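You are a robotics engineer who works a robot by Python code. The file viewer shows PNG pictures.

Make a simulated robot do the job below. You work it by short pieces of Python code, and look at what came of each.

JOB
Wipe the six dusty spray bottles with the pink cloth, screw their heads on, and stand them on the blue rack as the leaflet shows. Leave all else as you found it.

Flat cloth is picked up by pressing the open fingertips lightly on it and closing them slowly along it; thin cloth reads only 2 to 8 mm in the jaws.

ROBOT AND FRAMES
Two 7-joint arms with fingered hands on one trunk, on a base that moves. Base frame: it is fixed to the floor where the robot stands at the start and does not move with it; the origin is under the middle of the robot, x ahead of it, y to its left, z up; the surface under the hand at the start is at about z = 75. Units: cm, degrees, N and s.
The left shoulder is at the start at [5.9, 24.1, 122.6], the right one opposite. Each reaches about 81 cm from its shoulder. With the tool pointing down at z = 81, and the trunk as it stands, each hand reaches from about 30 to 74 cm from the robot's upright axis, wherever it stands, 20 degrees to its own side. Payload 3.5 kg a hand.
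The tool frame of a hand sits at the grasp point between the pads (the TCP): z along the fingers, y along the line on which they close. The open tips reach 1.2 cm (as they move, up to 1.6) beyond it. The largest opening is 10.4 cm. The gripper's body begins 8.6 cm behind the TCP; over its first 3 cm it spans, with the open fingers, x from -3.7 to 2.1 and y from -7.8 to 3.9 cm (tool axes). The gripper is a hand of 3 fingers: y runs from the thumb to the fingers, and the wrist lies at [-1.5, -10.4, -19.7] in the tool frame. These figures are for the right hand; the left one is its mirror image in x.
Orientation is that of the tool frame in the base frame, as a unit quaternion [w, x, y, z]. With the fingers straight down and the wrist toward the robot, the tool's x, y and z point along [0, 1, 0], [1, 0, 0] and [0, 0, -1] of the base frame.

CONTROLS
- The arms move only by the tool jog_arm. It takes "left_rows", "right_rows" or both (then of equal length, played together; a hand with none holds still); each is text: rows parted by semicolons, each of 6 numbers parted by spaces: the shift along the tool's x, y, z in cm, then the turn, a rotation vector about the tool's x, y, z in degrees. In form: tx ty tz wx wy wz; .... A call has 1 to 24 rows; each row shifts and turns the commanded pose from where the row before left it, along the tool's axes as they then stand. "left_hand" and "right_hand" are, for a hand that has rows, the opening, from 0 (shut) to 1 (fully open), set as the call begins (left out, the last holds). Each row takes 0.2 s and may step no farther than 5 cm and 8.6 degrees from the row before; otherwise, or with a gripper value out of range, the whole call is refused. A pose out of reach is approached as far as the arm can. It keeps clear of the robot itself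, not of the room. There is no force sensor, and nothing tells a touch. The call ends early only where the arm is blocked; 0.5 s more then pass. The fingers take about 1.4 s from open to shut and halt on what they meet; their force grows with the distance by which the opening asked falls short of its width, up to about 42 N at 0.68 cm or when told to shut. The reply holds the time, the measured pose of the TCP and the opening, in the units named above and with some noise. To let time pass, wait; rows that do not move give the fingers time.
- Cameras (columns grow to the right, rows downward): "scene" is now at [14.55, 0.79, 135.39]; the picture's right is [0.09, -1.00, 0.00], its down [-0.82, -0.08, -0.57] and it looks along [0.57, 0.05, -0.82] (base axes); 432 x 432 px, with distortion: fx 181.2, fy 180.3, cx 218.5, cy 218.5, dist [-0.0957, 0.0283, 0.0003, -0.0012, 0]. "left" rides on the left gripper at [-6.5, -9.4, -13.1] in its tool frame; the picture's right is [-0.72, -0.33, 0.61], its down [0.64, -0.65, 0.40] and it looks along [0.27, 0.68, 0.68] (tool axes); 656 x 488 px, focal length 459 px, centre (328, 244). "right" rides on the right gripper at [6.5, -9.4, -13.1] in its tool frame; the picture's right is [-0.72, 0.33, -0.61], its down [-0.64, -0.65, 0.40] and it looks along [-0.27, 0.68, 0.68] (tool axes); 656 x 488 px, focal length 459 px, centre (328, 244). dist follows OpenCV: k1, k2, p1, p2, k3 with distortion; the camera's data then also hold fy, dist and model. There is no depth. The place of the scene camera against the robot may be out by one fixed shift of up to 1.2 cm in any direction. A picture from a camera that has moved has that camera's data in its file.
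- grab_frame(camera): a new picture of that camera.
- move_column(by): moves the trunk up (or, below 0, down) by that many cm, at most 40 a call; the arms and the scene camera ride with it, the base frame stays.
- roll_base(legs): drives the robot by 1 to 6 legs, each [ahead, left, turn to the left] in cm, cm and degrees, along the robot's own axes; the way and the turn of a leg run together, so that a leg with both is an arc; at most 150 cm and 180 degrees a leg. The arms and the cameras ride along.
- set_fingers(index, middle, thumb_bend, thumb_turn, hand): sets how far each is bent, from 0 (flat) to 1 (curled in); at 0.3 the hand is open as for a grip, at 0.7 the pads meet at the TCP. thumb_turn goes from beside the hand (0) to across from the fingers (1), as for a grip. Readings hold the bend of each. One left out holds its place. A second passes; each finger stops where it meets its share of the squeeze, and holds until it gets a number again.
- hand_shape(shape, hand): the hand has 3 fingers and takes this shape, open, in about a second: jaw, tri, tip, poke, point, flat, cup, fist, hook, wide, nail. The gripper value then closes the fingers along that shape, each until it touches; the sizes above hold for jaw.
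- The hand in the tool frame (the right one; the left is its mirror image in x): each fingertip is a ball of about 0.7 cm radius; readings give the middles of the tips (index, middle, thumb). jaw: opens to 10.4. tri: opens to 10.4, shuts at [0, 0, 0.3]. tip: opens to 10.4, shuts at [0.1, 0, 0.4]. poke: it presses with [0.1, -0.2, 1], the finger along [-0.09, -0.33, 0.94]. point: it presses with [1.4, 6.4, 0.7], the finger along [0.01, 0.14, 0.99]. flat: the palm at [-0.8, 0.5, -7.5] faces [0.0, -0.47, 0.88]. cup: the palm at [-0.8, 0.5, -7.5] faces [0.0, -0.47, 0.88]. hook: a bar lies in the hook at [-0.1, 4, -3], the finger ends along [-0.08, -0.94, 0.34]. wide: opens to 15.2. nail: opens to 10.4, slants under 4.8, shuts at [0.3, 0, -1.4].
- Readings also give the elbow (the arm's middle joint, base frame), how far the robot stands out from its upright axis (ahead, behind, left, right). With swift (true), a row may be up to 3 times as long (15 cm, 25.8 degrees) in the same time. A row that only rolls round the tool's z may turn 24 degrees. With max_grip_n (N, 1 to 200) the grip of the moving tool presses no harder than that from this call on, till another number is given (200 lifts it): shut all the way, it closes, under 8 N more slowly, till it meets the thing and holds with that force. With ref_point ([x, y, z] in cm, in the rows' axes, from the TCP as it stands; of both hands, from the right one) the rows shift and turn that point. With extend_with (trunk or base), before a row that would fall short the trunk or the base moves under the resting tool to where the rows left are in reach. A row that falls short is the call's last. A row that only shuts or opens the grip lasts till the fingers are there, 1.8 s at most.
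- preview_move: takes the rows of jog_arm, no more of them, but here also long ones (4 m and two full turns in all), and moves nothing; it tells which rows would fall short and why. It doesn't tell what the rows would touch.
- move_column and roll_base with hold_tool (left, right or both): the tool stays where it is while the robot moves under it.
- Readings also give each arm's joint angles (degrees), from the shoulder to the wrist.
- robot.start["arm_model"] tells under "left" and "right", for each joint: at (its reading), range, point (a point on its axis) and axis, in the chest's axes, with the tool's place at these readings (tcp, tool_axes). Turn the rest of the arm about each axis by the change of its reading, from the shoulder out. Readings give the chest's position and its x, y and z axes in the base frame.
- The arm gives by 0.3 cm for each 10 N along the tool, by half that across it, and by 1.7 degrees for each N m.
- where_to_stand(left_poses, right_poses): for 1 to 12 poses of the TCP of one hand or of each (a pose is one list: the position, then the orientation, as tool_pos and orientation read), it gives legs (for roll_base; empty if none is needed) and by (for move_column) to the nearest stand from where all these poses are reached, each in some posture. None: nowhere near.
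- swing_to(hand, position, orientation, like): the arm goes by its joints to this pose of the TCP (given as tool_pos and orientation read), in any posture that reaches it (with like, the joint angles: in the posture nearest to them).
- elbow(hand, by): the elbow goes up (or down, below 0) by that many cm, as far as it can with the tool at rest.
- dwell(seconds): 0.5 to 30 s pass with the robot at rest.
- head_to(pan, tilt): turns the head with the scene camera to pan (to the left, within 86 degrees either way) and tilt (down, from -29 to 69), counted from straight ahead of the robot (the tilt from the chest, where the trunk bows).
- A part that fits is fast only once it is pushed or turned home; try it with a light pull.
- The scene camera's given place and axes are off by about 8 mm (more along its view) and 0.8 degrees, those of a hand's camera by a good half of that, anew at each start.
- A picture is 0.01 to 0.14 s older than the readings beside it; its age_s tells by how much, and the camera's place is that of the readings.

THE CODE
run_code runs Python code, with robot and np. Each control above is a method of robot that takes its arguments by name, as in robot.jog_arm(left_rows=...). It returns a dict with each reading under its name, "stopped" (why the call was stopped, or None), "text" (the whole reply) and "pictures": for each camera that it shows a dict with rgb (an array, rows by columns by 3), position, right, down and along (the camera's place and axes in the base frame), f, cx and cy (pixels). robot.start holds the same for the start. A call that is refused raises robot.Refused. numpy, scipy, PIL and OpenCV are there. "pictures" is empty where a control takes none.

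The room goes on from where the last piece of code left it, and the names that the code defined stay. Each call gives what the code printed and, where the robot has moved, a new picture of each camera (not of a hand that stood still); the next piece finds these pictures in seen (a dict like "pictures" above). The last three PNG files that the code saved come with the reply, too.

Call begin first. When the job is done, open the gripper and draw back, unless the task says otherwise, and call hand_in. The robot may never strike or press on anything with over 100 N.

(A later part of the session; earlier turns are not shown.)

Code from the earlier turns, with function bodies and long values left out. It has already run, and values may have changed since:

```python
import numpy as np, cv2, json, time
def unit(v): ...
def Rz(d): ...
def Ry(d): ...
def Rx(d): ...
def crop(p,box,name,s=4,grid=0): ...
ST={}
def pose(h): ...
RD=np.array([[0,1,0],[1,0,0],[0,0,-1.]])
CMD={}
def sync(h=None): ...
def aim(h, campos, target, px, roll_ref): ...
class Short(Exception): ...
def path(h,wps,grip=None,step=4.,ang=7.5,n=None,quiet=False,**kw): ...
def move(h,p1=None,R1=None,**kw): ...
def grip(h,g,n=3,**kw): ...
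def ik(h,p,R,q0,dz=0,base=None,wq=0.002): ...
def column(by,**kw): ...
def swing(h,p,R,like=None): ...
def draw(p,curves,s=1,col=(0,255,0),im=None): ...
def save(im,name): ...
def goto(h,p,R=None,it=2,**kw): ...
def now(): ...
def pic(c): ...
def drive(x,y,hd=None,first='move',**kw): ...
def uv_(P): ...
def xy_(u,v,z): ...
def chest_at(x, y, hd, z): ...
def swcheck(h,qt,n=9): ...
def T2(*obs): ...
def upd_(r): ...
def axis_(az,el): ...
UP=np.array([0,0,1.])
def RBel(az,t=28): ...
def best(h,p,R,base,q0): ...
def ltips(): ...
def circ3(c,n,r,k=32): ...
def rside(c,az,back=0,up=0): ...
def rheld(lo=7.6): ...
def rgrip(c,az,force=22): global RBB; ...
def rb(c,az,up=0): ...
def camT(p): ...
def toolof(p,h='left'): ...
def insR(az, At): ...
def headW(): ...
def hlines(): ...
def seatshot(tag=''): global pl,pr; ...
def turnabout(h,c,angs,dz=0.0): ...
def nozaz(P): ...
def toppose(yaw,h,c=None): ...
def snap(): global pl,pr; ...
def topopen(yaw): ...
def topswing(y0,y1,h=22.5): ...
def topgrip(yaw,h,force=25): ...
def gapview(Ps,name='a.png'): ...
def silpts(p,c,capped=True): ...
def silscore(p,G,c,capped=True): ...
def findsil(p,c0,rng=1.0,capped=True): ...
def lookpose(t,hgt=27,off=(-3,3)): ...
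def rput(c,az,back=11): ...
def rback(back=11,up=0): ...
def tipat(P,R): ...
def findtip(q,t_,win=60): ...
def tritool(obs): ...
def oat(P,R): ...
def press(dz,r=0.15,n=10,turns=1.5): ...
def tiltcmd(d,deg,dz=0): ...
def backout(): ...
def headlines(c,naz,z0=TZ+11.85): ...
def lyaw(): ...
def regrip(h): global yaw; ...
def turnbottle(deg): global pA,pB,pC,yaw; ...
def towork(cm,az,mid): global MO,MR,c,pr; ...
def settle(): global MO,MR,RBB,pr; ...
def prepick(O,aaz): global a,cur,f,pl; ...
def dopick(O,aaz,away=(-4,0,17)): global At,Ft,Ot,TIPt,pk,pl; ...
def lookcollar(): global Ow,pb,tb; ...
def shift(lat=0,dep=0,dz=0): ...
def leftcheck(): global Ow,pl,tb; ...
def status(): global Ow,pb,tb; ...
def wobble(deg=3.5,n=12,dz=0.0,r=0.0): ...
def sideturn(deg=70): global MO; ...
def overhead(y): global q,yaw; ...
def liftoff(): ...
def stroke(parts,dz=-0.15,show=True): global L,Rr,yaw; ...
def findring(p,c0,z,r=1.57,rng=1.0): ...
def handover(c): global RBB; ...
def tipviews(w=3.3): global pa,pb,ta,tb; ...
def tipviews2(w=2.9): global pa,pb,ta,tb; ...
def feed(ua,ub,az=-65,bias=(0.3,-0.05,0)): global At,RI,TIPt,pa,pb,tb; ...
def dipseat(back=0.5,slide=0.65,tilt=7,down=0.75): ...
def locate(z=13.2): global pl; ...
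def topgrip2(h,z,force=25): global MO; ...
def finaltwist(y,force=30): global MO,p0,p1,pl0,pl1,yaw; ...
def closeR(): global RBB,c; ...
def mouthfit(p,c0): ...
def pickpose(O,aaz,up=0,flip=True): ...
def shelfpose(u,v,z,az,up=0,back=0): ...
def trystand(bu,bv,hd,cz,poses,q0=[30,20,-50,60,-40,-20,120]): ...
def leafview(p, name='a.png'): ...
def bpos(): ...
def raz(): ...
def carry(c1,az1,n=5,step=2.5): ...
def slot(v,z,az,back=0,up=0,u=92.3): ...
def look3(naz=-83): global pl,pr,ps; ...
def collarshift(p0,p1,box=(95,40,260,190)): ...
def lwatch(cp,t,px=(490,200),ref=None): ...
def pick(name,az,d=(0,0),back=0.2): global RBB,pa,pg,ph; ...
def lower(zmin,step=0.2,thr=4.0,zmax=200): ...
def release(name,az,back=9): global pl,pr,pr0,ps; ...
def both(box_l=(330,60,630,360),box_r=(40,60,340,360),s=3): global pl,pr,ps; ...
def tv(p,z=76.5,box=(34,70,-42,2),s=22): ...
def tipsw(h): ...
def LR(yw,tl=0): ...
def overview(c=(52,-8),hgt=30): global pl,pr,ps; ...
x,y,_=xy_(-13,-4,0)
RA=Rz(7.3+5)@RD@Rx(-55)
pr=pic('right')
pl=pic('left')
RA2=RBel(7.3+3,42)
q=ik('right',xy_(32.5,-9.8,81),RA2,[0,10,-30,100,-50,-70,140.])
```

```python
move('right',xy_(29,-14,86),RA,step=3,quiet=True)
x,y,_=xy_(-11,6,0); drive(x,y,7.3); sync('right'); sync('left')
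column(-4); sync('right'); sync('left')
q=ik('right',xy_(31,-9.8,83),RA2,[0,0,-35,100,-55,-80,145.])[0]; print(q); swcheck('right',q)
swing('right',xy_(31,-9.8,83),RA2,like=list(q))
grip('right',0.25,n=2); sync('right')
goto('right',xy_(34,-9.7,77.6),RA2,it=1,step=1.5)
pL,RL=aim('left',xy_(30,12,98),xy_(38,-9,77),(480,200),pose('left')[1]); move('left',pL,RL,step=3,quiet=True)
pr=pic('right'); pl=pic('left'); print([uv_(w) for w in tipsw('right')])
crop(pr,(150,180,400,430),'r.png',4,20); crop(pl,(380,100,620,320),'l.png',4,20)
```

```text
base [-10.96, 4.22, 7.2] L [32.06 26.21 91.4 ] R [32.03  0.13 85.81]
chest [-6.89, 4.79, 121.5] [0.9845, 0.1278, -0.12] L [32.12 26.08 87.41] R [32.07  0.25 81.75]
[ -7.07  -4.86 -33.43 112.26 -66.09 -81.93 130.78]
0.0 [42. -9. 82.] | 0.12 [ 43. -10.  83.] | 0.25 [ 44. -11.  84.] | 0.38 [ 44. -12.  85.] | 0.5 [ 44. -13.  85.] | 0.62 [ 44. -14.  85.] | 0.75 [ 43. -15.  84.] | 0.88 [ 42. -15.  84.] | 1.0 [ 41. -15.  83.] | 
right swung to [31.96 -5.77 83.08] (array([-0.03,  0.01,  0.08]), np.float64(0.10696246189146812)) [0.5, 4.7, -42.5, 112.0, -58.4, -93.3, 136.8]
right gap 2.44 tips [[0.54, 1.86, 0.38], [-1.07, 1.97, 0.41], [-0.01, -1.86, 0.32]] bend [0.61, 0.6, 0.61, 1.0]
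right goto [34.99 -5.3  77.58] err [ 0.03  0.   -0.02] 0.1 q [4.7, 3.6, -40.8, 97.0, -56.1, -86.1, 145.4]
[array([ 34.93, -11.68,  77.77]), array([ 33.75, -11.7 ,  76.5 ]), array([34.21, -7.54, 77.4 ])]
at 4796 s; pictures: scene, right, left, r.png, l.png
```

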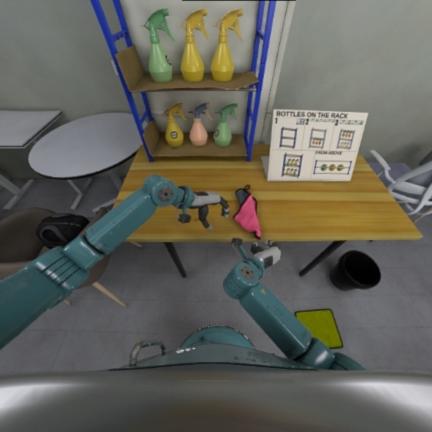

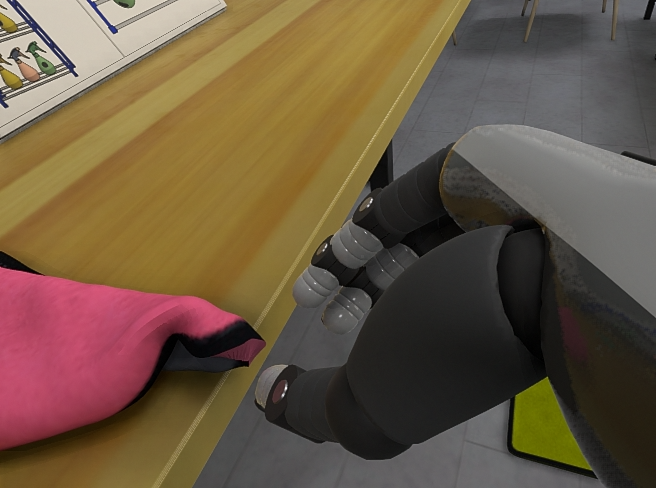

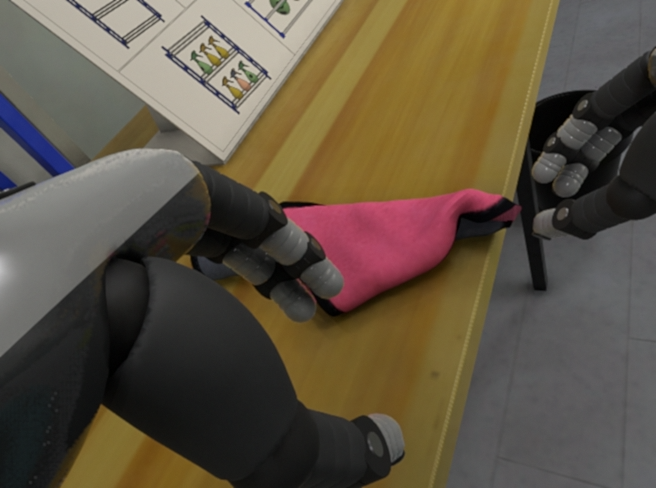

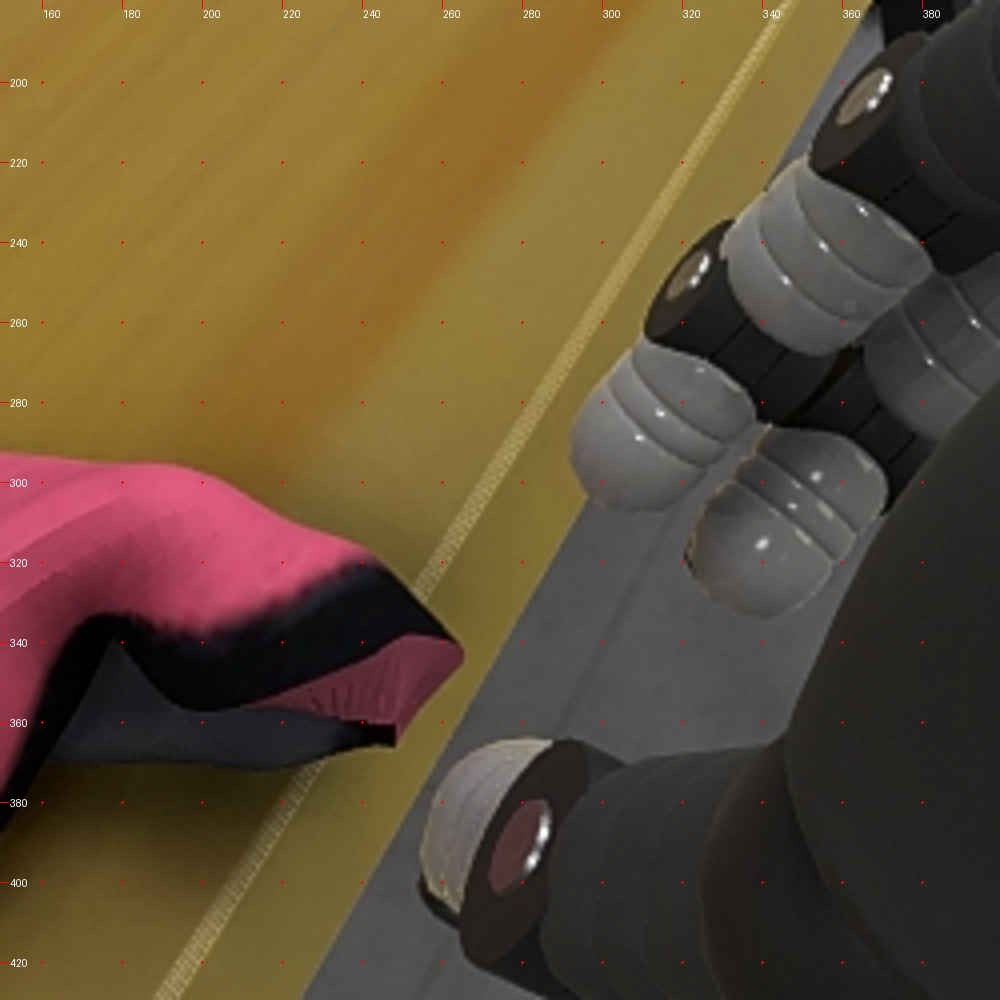

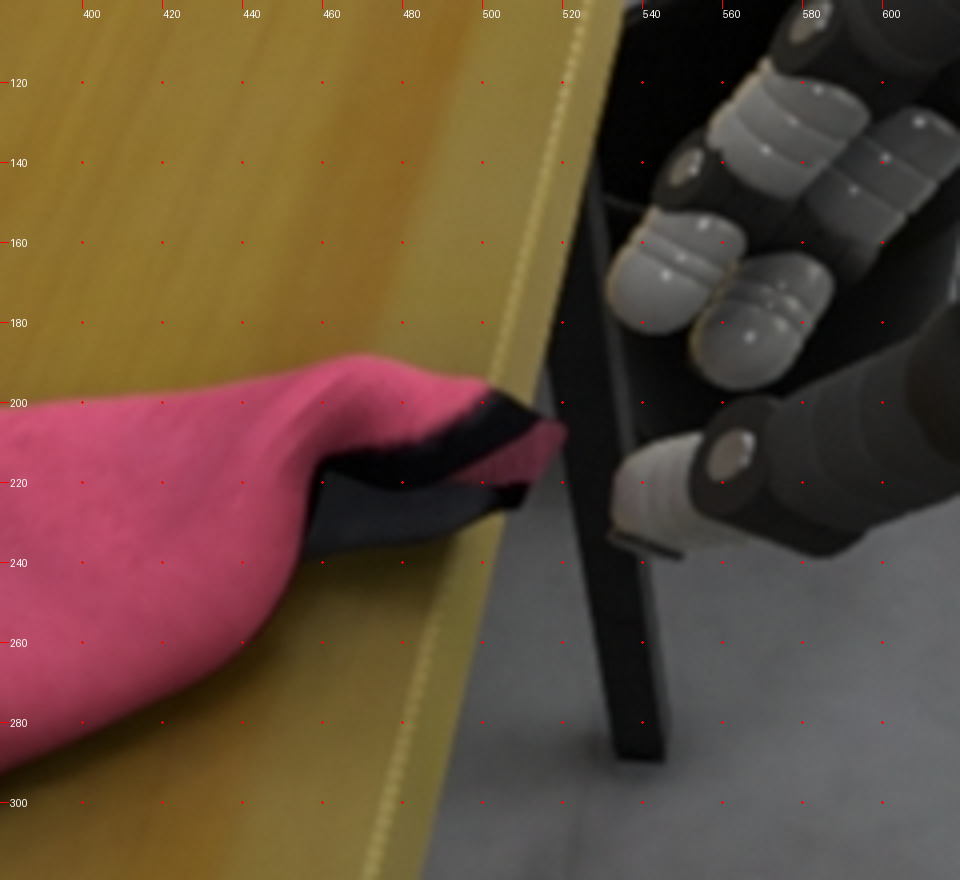

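```python
sync('right'); move('right',xy_(35,-9.1,77.1),RA2,step=1,quiet=True); move('right',xy_(38.0,-9.1,77.05),RA2,step=1,quiet=True); print([uv_(w) for w in tipsw('right')])
pa=pic('right'); pb=pic('left')
grip('right',0.0,n=4,max_grip_n=12)
p,R=CMD['right']; move('right',p+xy_(2,0,5),R,step=1.5,quiet=True); print(ST['right_fingertips'])
pr=pic('right'); pl=pic('left'); save(np.vstack([np.hstack([pa['rgb'],pb['rgb']]),np.hstack([pr['rgb'],pl['rgb']])]),'a.png'); print(now())
```

```text
[array([ 38.81, -11.01,  77.2 ]), array([ 37.63, -11.02,  75.93]), array([38.13, -6.87, 76.83])]
right gap 0.03 tips [[0.6, 0.5, 0.37], [-1.1, 0.22, 0.45], [0.02, -1.36, 0.45]] bend [0.69, 0.71, 0.7, 1.0]
[[0.57, 0.43, 0.48], [-1.22, 0.02, 0.5], [0.05, -1.15, 0.37]]
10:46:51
at 4802 s; pictures: scene, right, a.png
```

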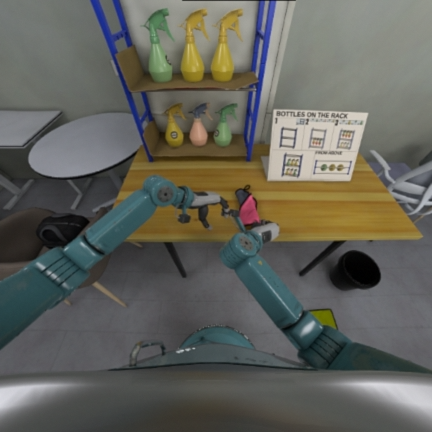

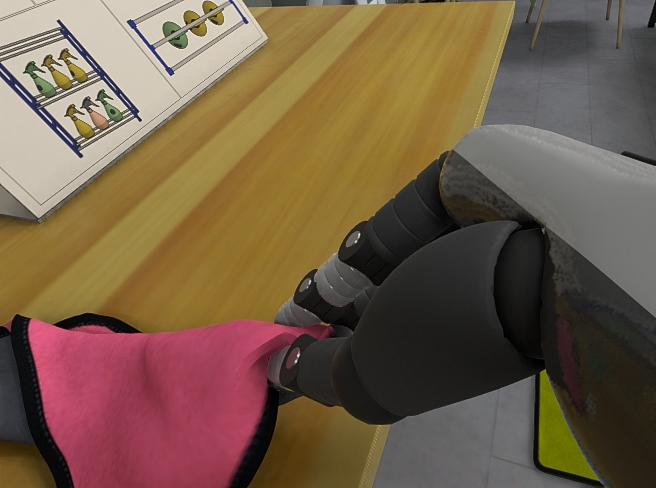

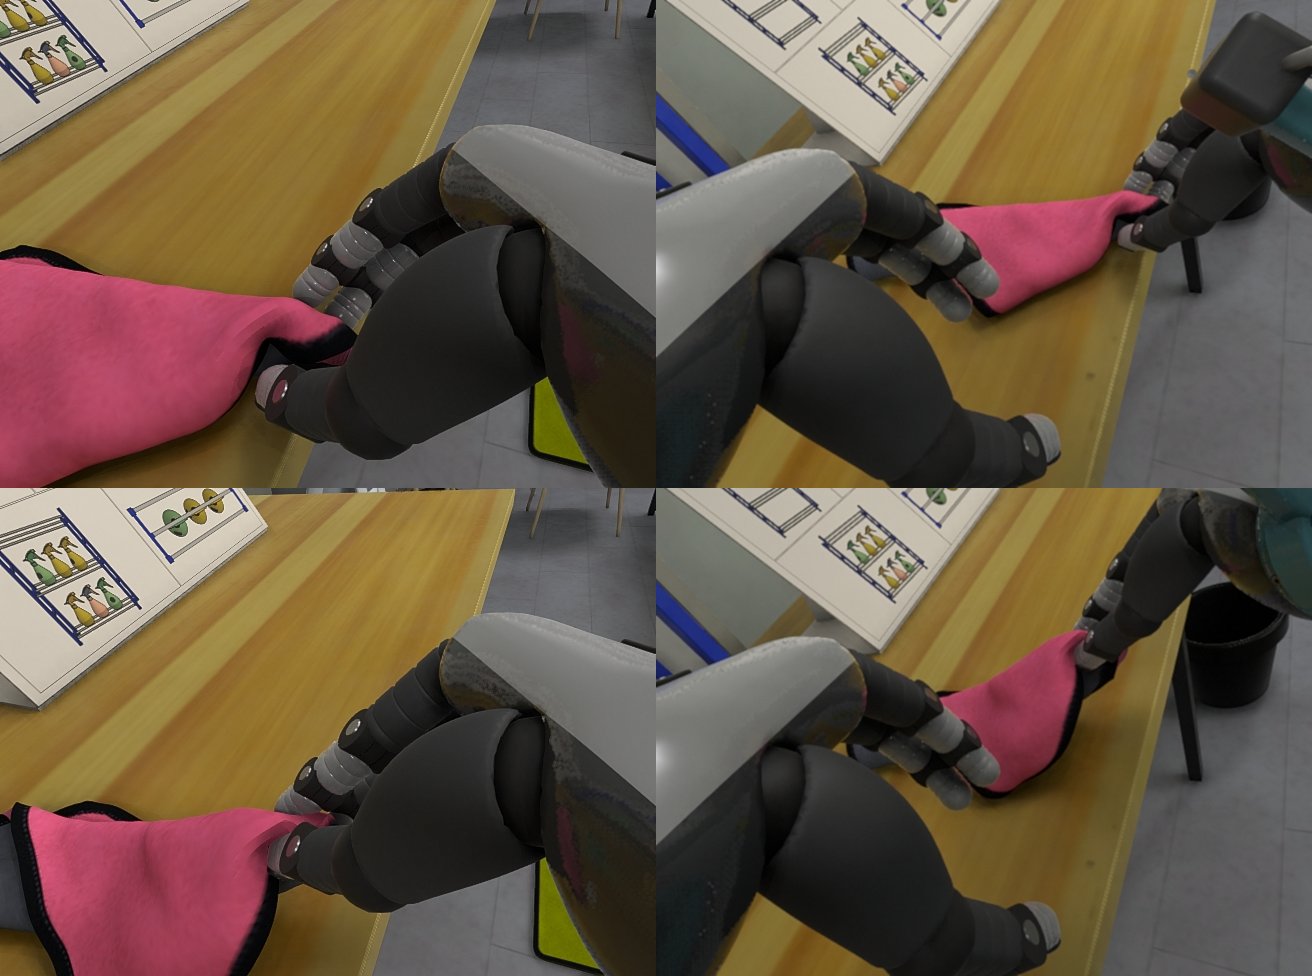

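```python
p,R=CMD['left']; move('left',p+xy_(0,10,6),R,step=3,quiet=True)
w=[(xy_(44,-12,90),RBel(10,60)),(xy_(47,-14,99),LR(-70,5)@Ry(0)),(xy_(48,-15,105),LR(-45,0))]
try:
    path('right',w,step=3,quiet=True)
except Short as e: print(e)
print(ST['right_joint angles'],ST['right_fingertips']); print(now())
```

```text
[57.8, -9.2, -8.5, 90.2, -33.6, -115.6, 36.0] [[0.57, 0.43, 0.48], [-1.18, 0.01, 0.41], [0.09, -1.2, 0.43]]
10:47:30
at 4806 s; pictures: scene, right, left
```

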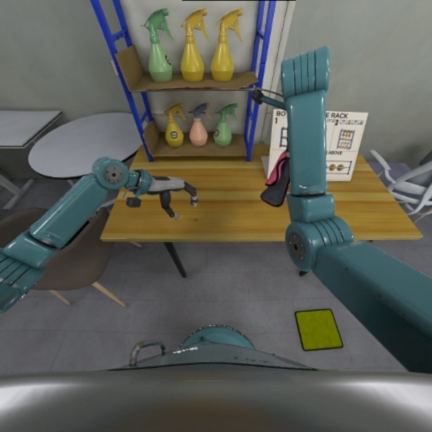

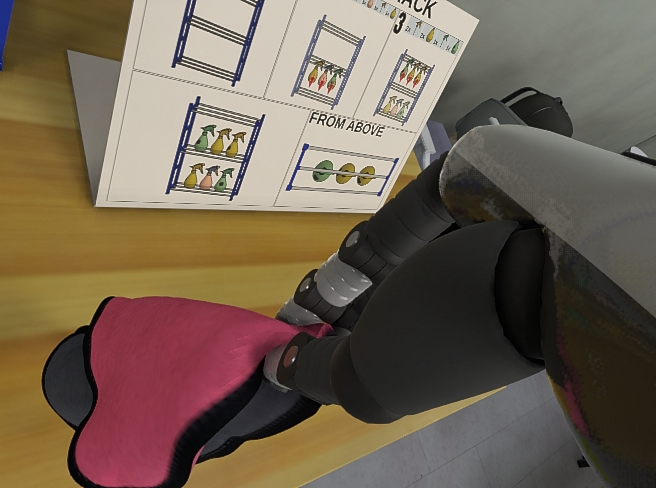

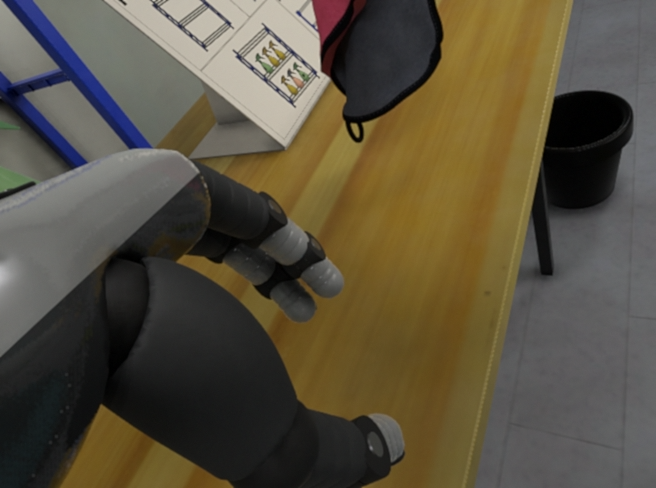

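```python
upd_(robot.move_column(by=10,hold_tool='both')); sync('right'); sync('left')
move('right',xy_(48,-15,104),LR(-10,10),step=3,quiet=True); print(ST['right_joint angles'])
x,y,_=xy_(-4,-8,0); drive(x,y,7.3,hold_tool='both'); sync('right'); sync('left'); print(ST['right_joint angles'],ST['left_joint angles'])
pL,RL=aim('left',xy_(32,14,104),xy_(48,-13,93),(490,200),pose('left')[1]); print(uv_(pL)); move('left',pL,RL,step=3,quiet=True)
pl=pic('left'); ps=pic('scene'); crop(pl,(330,40,650,380),'l.png',3,20); crop(ps,(180,150,300,270),'s.png',8,10); print(now())
```

```text
[36.5, 13.5, -21.4, 98.9, 0.7, -84.5, 30.8]
base [-3.49, -8.26, 7.5] L [36.71 20.03 90.71] R [ 49.42  -8.73 103.98]
[33.7, 0.2, -35.9, 104.7, -15.2, -95.7, 41.3] [24.4, 47.4, -33.6, 88.8, 89.6, -56.0, -35.2]
[44.83  5.34 96.09]
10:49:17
at 4827 s; pictures: scene, right, left, l.png, s.png
```

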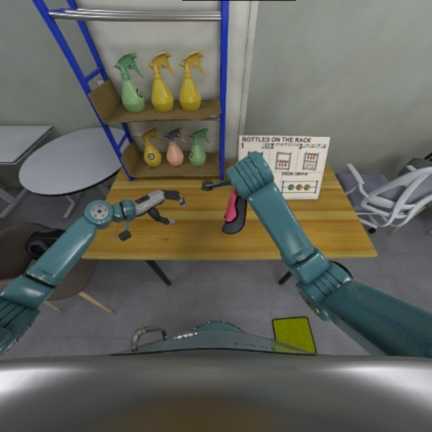

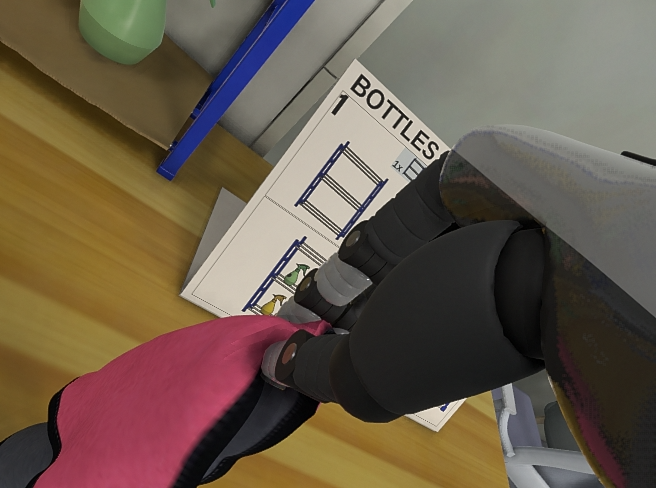

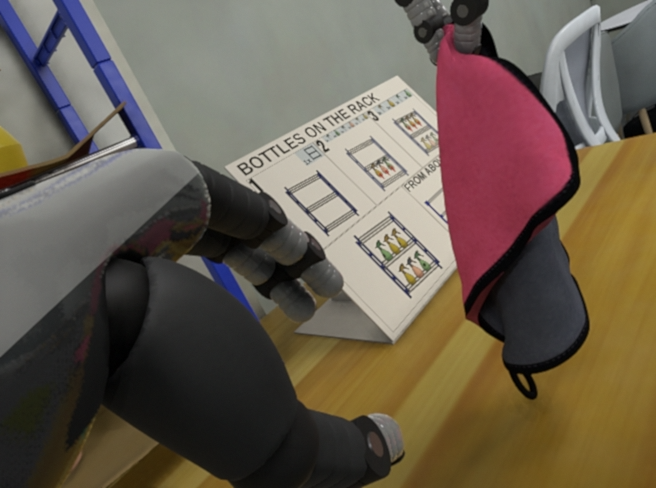

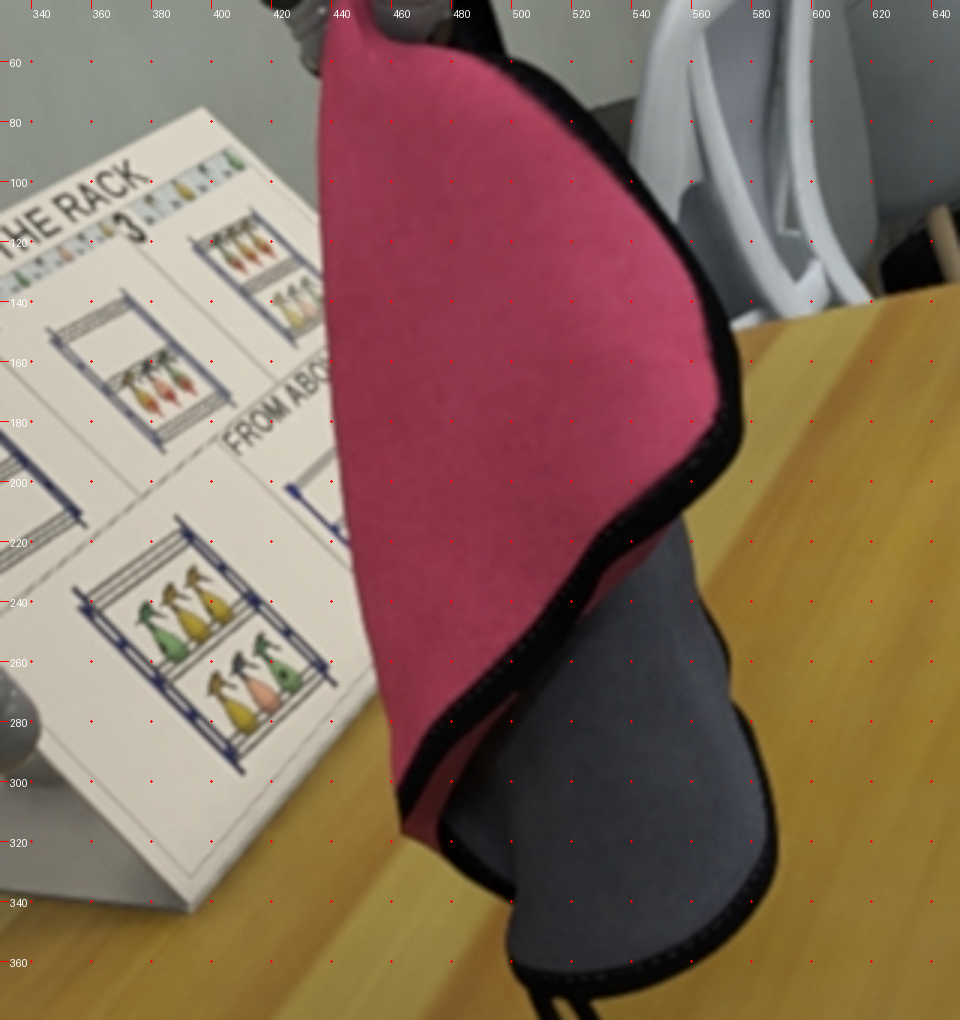

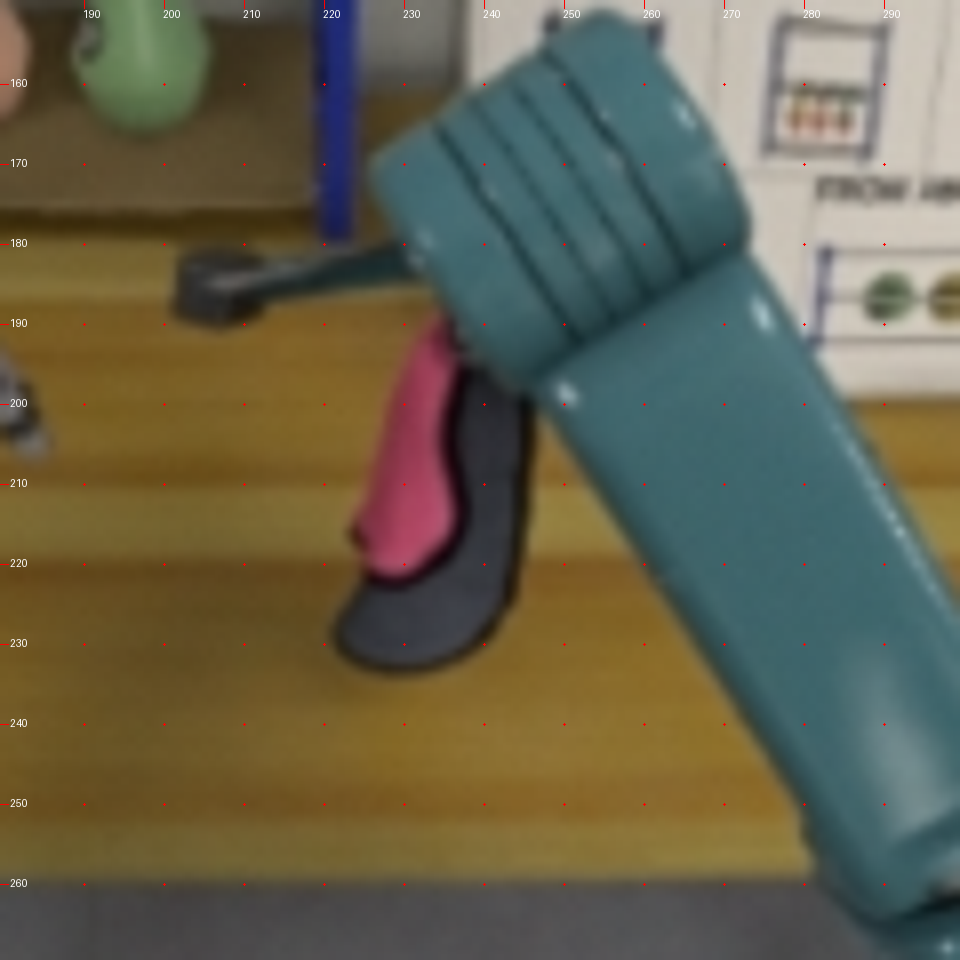

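```python
pl1=pl
pL,RL=aim('left',xy_(22,2,106),xy_(43,-13,94),(490,220),pose('left')[1]); print(uv_(pL)); move('left',pL,RL,step=3,quiet=True)
pl2=pic('left'); crop(pl2,(330,40,650,380),'l.png',3,20); print(ST['left_joint angles'])
print(uv_(T2((pl1,573,187),(ps,234,220))[0]),T2((pl1,573,187),(ps,234,220))[1])
```

```text
[37.32 -0.71 98.24]
[-2.6, 20.4, -22.9, 124.6, 20.3, -42.7, 8.3]
[ 42.75 -13.12  93.54] [[0.1, 0.0], [-0.0, -0.0]]
at 4830 s; pictures: scene, left, l.png
```

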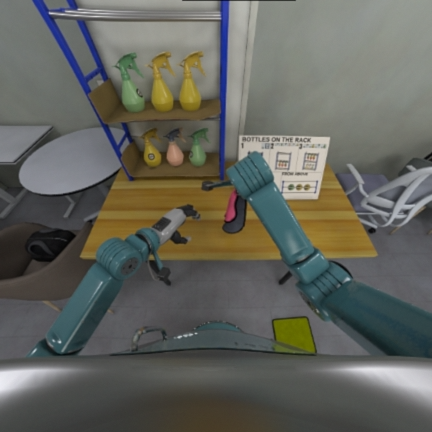

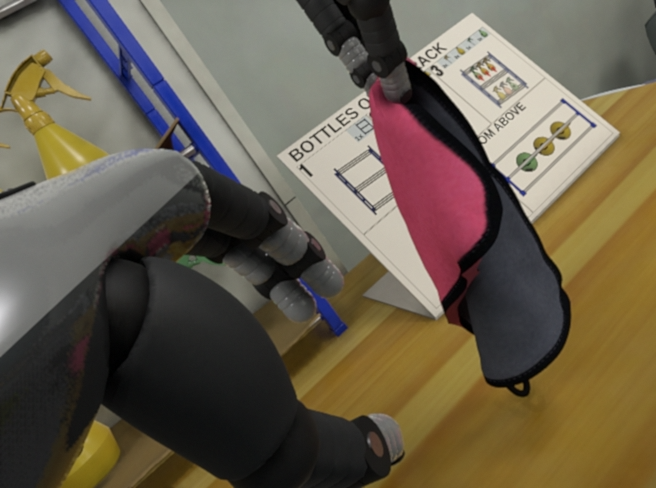

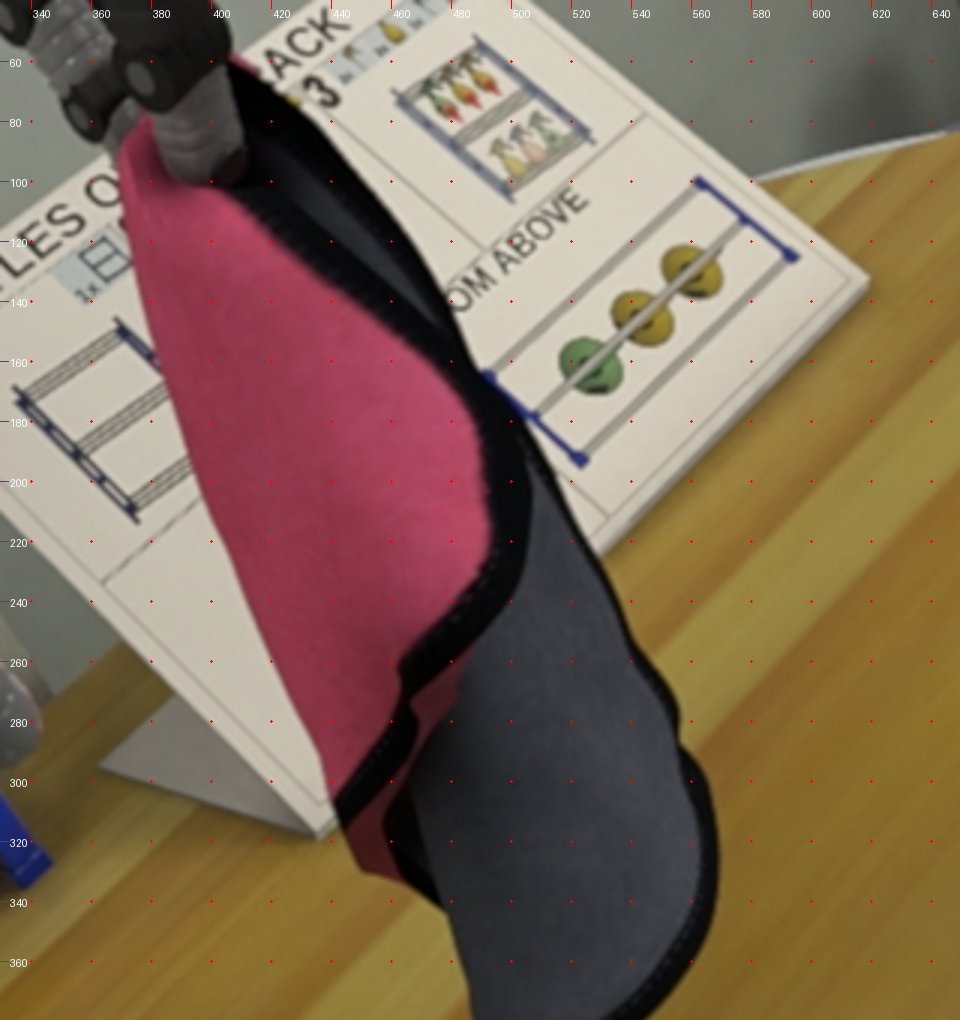

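```python
pts={}
for n,a,b in [('Bf',(573,187),(500,228)),('short',(562,135),(492,178)),('long',(530,222),(465,262))]:
    r=T2((pl1,*a),(pl2,*b)); print(n,uv_(r[0]),r[1]); pts[n]=r[0]
tA=pose('right')[0]
move('left',CMD['left'][0]+xy_(-3,10,-2),CMD['left'][1],step=3,quiet=True)
move('right',xy_(50,-8,104),LR(-40,10),step=2,quiet=True); print(ST['right_joint angles'])
tB=pose('right')[0]; Bf=tB+Rz(-30)@(pts['Bf']-tA); print(uv_(Bf))
def LBel(az,t):
    z=axis_(az,-t); y=axis_(az+90,0); return np.column_stack([np.cross(y,z),y,z])
RBf=LBel(7.3-30,12)
q=ik('left',Bf-RBf[:,2]*8,RBf,[0,20,-25,110,-20,-50,100.]); print(q); swcheck('left',q[0]); print(ik('left',Bf+RBf[:,2]*1.5,RBf,q[0]),ST['left_joint angles'])
```

```text
Bf [ 42.88 -13.26  93.72] [[-2.3, -3.3], [2.2, 3.5]]
short [ 43.15 -14.62  96.45] [[-0.9, -1.4], [0.9, 1.4]]
long [ 45.1  -11.45  92.48] [[-1.2, -1.7], [1.1, 1.8]]
[51.4, -15.8, -48.0, 68.8, -22.3, -108.2, 77.6]
[46.51 -4.13 93.73]
(array([-11.1 ,   2.62, -33.53, 101.91, -82.9 , -41.43, 164.01]), np.float64(0.0052537663980725185), 7.98773768140299)
0.0 [39. 17. 96.] | 0.12 [40. 17. 93.] | 0.25 [40. 16. 91.] | 0.38 [41. 16. 90.] | 0.5 [42. 15. 89.] | 0.62 [43. 13. 89.] | 0.75 [43. 12. 90.] | 0.88 [44. 10. 92.] | 1.0 [44.  7. 95.] | 
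(array([  7.4 ,  -2.94, -38.37,  79.21, -81.88, -45.68, 171.34]), np.float64(0.006247587231318647), 0.6642934799884301) [-13.7, 41.4, -14.6, 124.9, 36.9, -25.6, 6.7]
at 4837 s; pictures: scene, right, left
```

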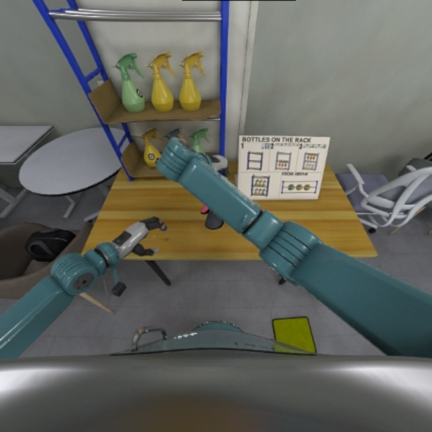

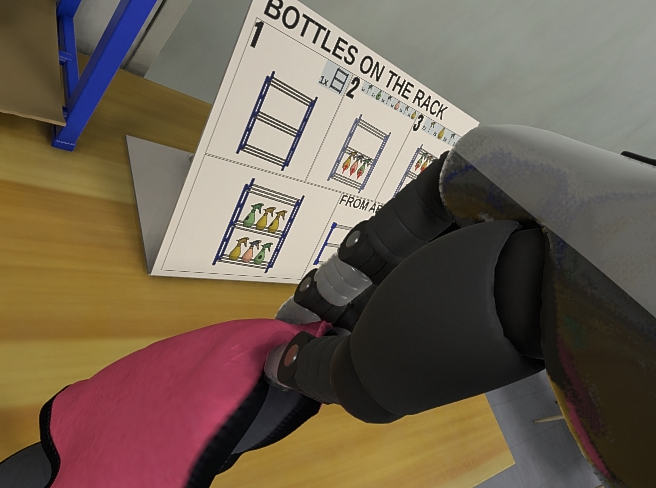

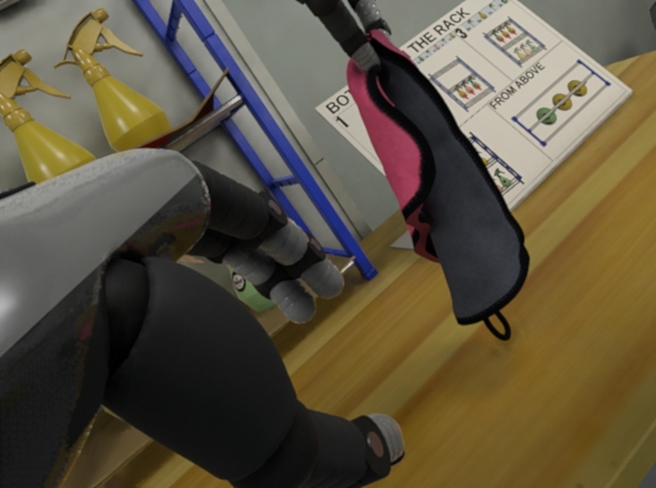

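```python
pl3=pic('left')
z=unit(xy_(0.92,-0.33,-0.2)); y=xy_(0.38,0.82,0.42); y=unit(y-z*(y@z)); RBf=np.column_stack([np.cross(y,z),y,z])
q=ik('left',Bf-z*7,RBf,[0,10,-30,110,-60,-45,130.]); print(q); swcheck('left',q[0]); print(ik('left',Bf+z*1.5,RBf,q[0]))
grip('left',0.35,n=2); sync('left')
swing('left',Bf-z*7,RBf,like=list(q[0]))
pl4=pic('left'); tp,tR=pose('left')
save(np.hstack([np.array(draw(pl3,[circ3(Bf,UP,0.2)],2))[0:700,600:1200],np.array(draw(pl4,[circ3(Bf,UP,0.2),np.array([tp,tp+tR[:,2]*9])],2))[200:900,400:1312]]),'a.png')
```

```text
(array([  6.32,   9.92, -58.15,  85.75, -91.44, -71.63, 166.16]), np.float64(0.0037267318953128022), 5.840327371192217)
0.0 [39. 17. 96.] | 0.12 [39. 17. 91.] | 0.25 [39. 17. 87.] | 0.38 [40. 17. 84.] | 0.5 [41. 16. 82.] | 0.62 [42. 15. 83.] | 0.75 [44. 13. 85.] | 0.88 [45. 10. 89.] | 1.0 [45.  6. 95.] | 
(array([ 19.98,   0.63, -59.49,  63.05, -87.51, -69.78, 172.  ]), np.float64(0.8231391062285328), 0.0)
left gap 3.73 tips [[-0.61, 2.51, 0.35], [1.13, 2.5, 0.31], [-0.01, -2.61, 0.14]] bend [0.57, 0.56, 0.55, 1.0]
left swung to [40.    3.35 95.04] (array([ 0.04,  0.06, -0.09]), np.float64(0.42825929312430816)) [6.6, 10.1, -58.5, 85.8, -90.9, -72.0, 166.2]
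at 4845 s; pictures: scene, left, a.png
```

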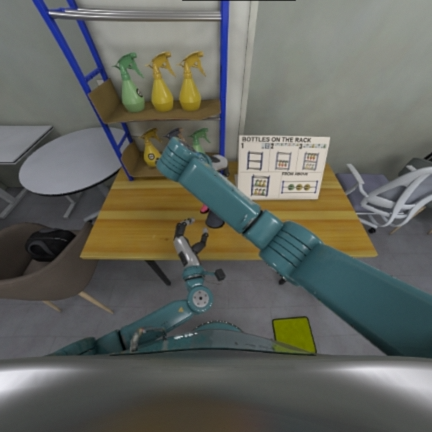

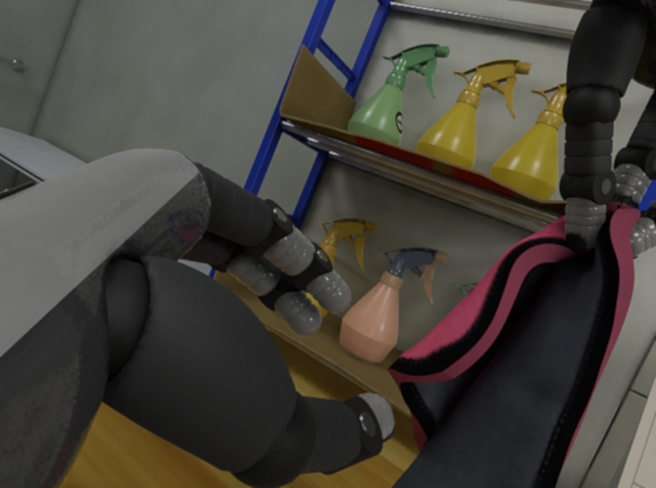

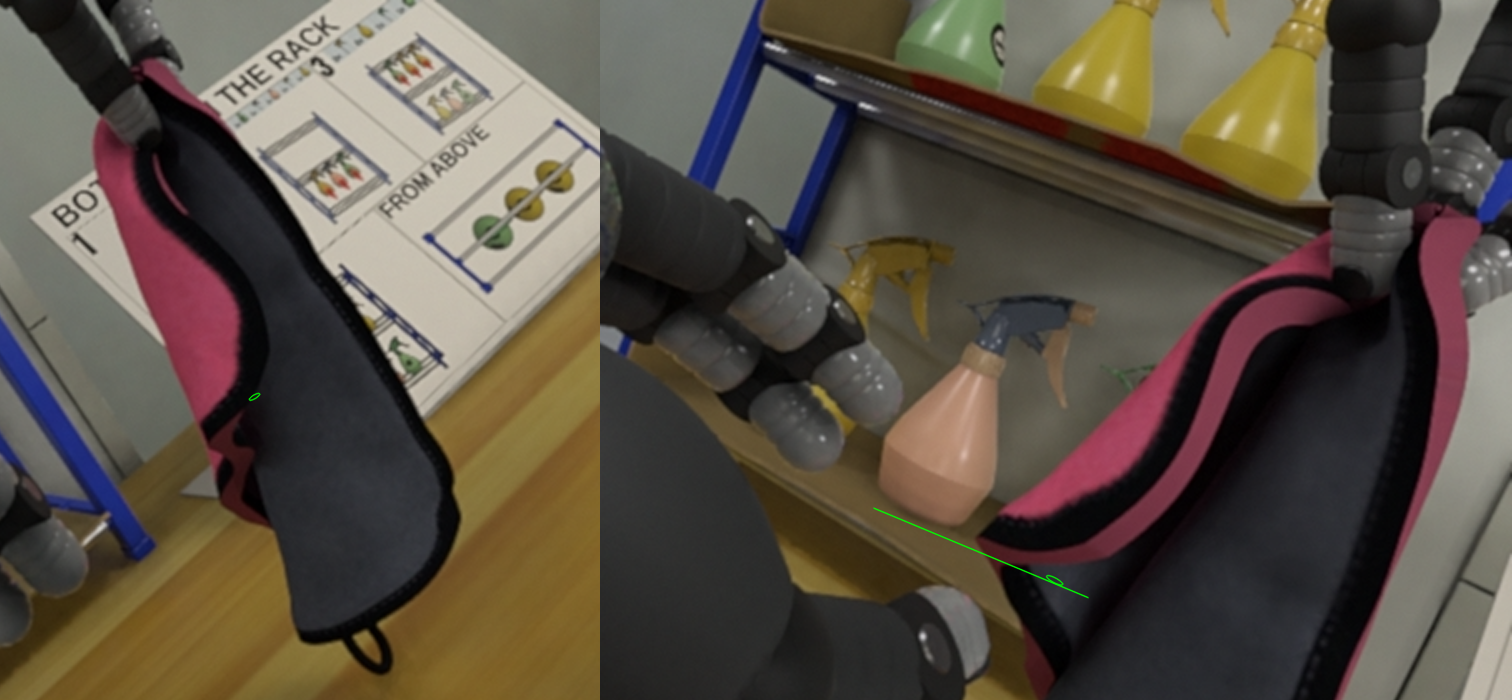

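```python
r=T2((pl3,428,187),(pl4,436,374)); print(uv_(r[0]),r[1]); Bf=r[0]
ql=np.array(ST['left_joint angles']); qr=np.array(ST['right_joint angles'])
for dz in (0,-5,-9):
    base=chest_at(*ST['robot x, y, heading'],ST['chest position'][2]+dz)
    for t in (0,12):
        R=RBf@Ry(t); q,e,m=ik('left',Bf+R[:,2]*1.6,R,ql,base=base); print(dz,t,R[:,2].round(2),q.round(0),round(e,2),round(m))
    q,e,m=ik('right',*pose('right'),qr,base=base); print('   R',q.round(0),round(e,2),round(m))
```

```text
[45.91 -4.29 94.63] [[-0.9, -1.4], [-1.5, 2.0]]
0 0 [ 0.96 -0.21 -0.2 ] [ 19.   1. -59.  67. -88. -70. 171.] 0.0 1
0 12 [ 0.92 -0.11 -0.38] [ 16.  -2. -52.  73. -82. -69. 153.] 0.0 19
   R [  55.  -12.  -54.   71.  -15. -110.   82.] 0.0 5
-5 0 [ 0.96 -0.21 -0.2 ] [ 16.   3. -55.  83. -86. -67. 159.] 0.0 13
-5 12 [ 0.92 -0.11 -0.38] [ 14.  -1. -51.  87. -79. -69. 141.] 0.0 22
   R [  55.  -17.  -45.   76.  -25. -115.   71.] 0.15 0
-9 0 [ 0.96 -0.21 -0.2 ] [ 16.   4. -53.  93. -84. -67. 149.] 0.0 23
-9 12 [ 0.92 -0.11 -0.38] [ 14.  -1. -50.  96. -77. -70. 132.] 0.0 22
   R [  55.  -23.  -37.   79.  -37. -115.   61.] 0.97 0
at 4845 s; pictures: none, as the robot has not moved
```

```python
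RBf2=RBf@Ry(12); z=RBf2[:,2]
move('left',Bf-z*3.5+RBf2[:,1]*0.2,RBf2,step=1.5,quiet=True); pa=pic('left'); sync('left')
move('left',Bf+z*1.3+RBf2[:,1]*0.3,RBf2,step=1,quiet=True); pb=pic('left')
save(np.hstack([pa['rgb'],pb['rgb']]),'a.png'); crop(pb,(220,220,500,480),'l.png',4); print(now())
```

```text
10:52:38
at 4849 s; pictures: scene, left, a.png, l.png
```

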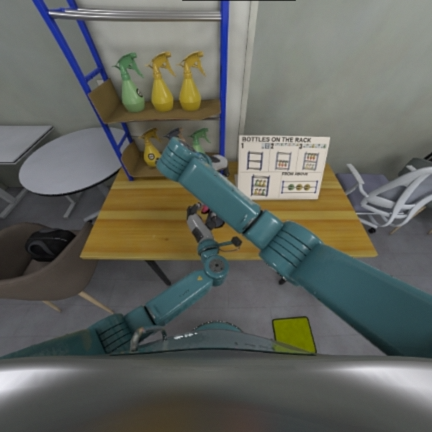

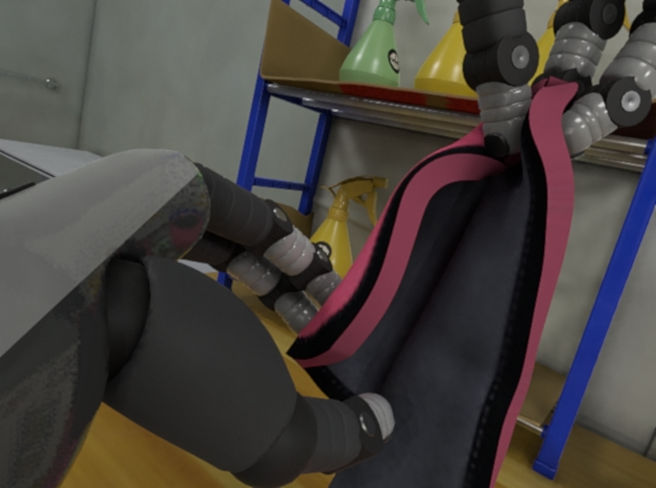

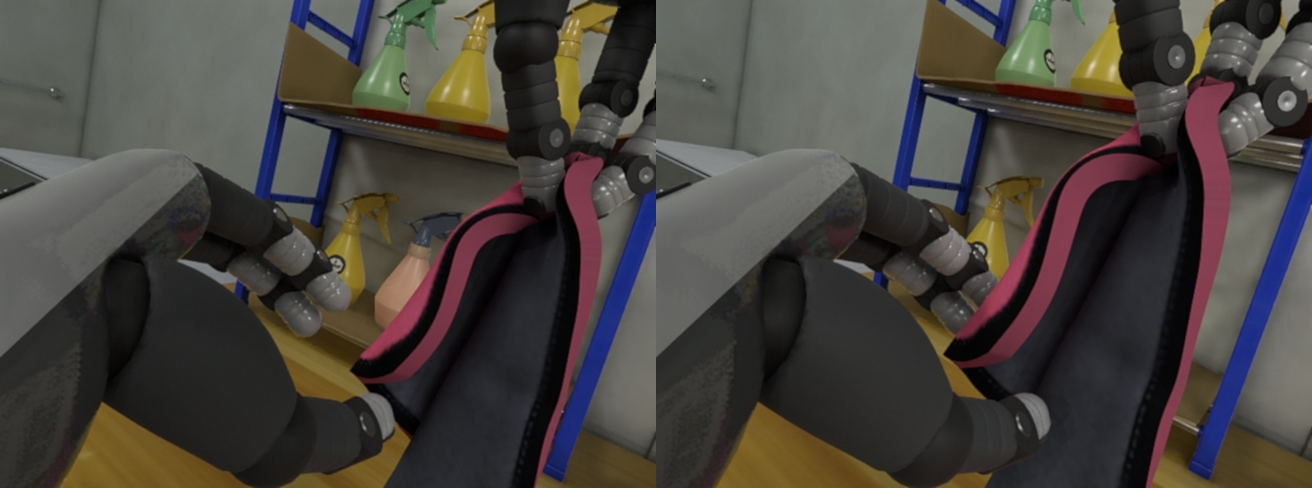

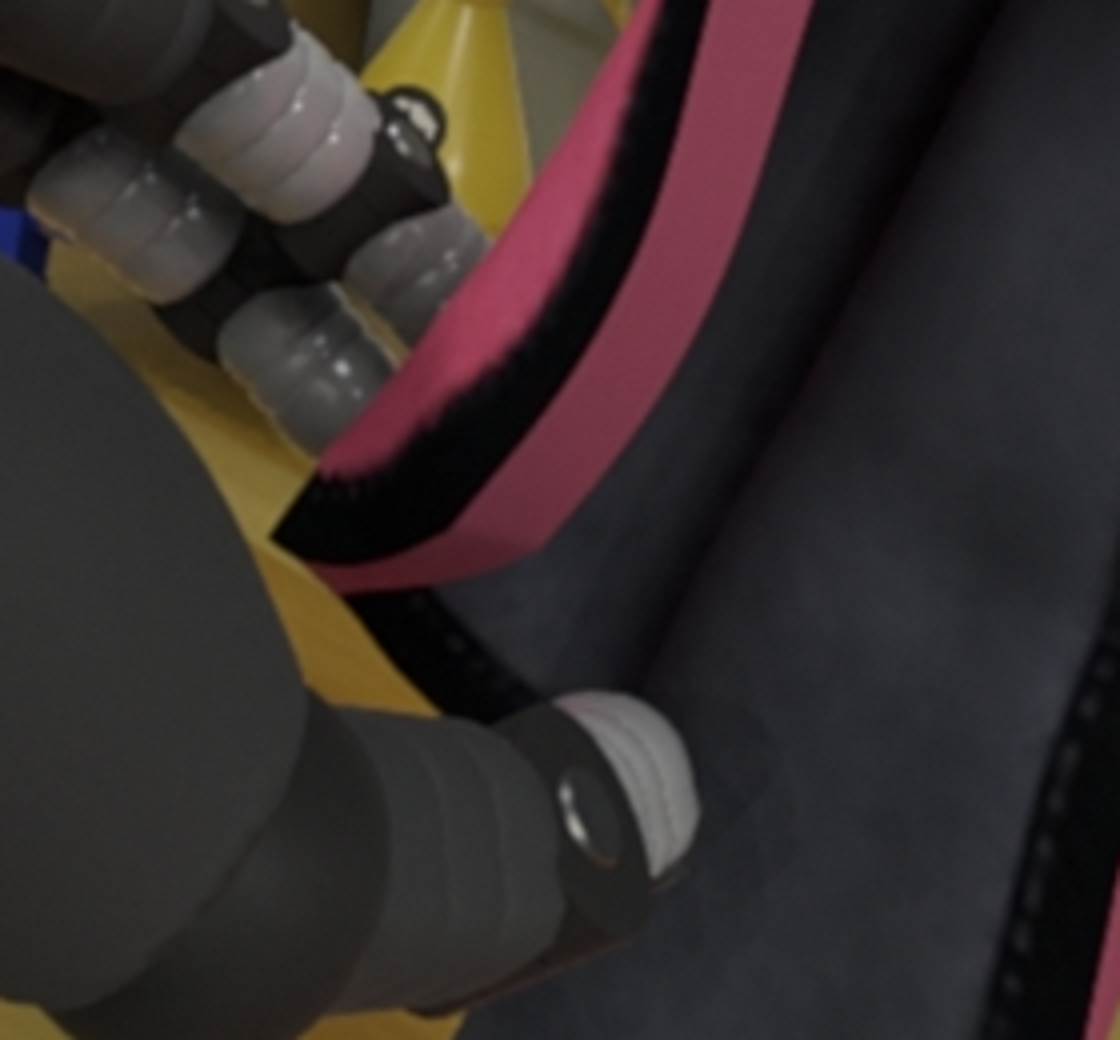

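```python
grip('left',0.0,n=4,max_grip_n=12); pl=pic('left'); crop(pl,(220,220,500,480),'l.png',3)
print(np.linalg.norm(pose('left')[0]-pose('right')[0]))
```

```text
left gap 0.0 tips [[-0.77, 0.15, 0.41], [1.1, 0.16, 0.41], [0.01, -1.2, 0.4]] bend [0.7, 0.72, 0.7, 1.0]
10.792705870169904
at 4852 s; pictures: scene, left, l.png
```

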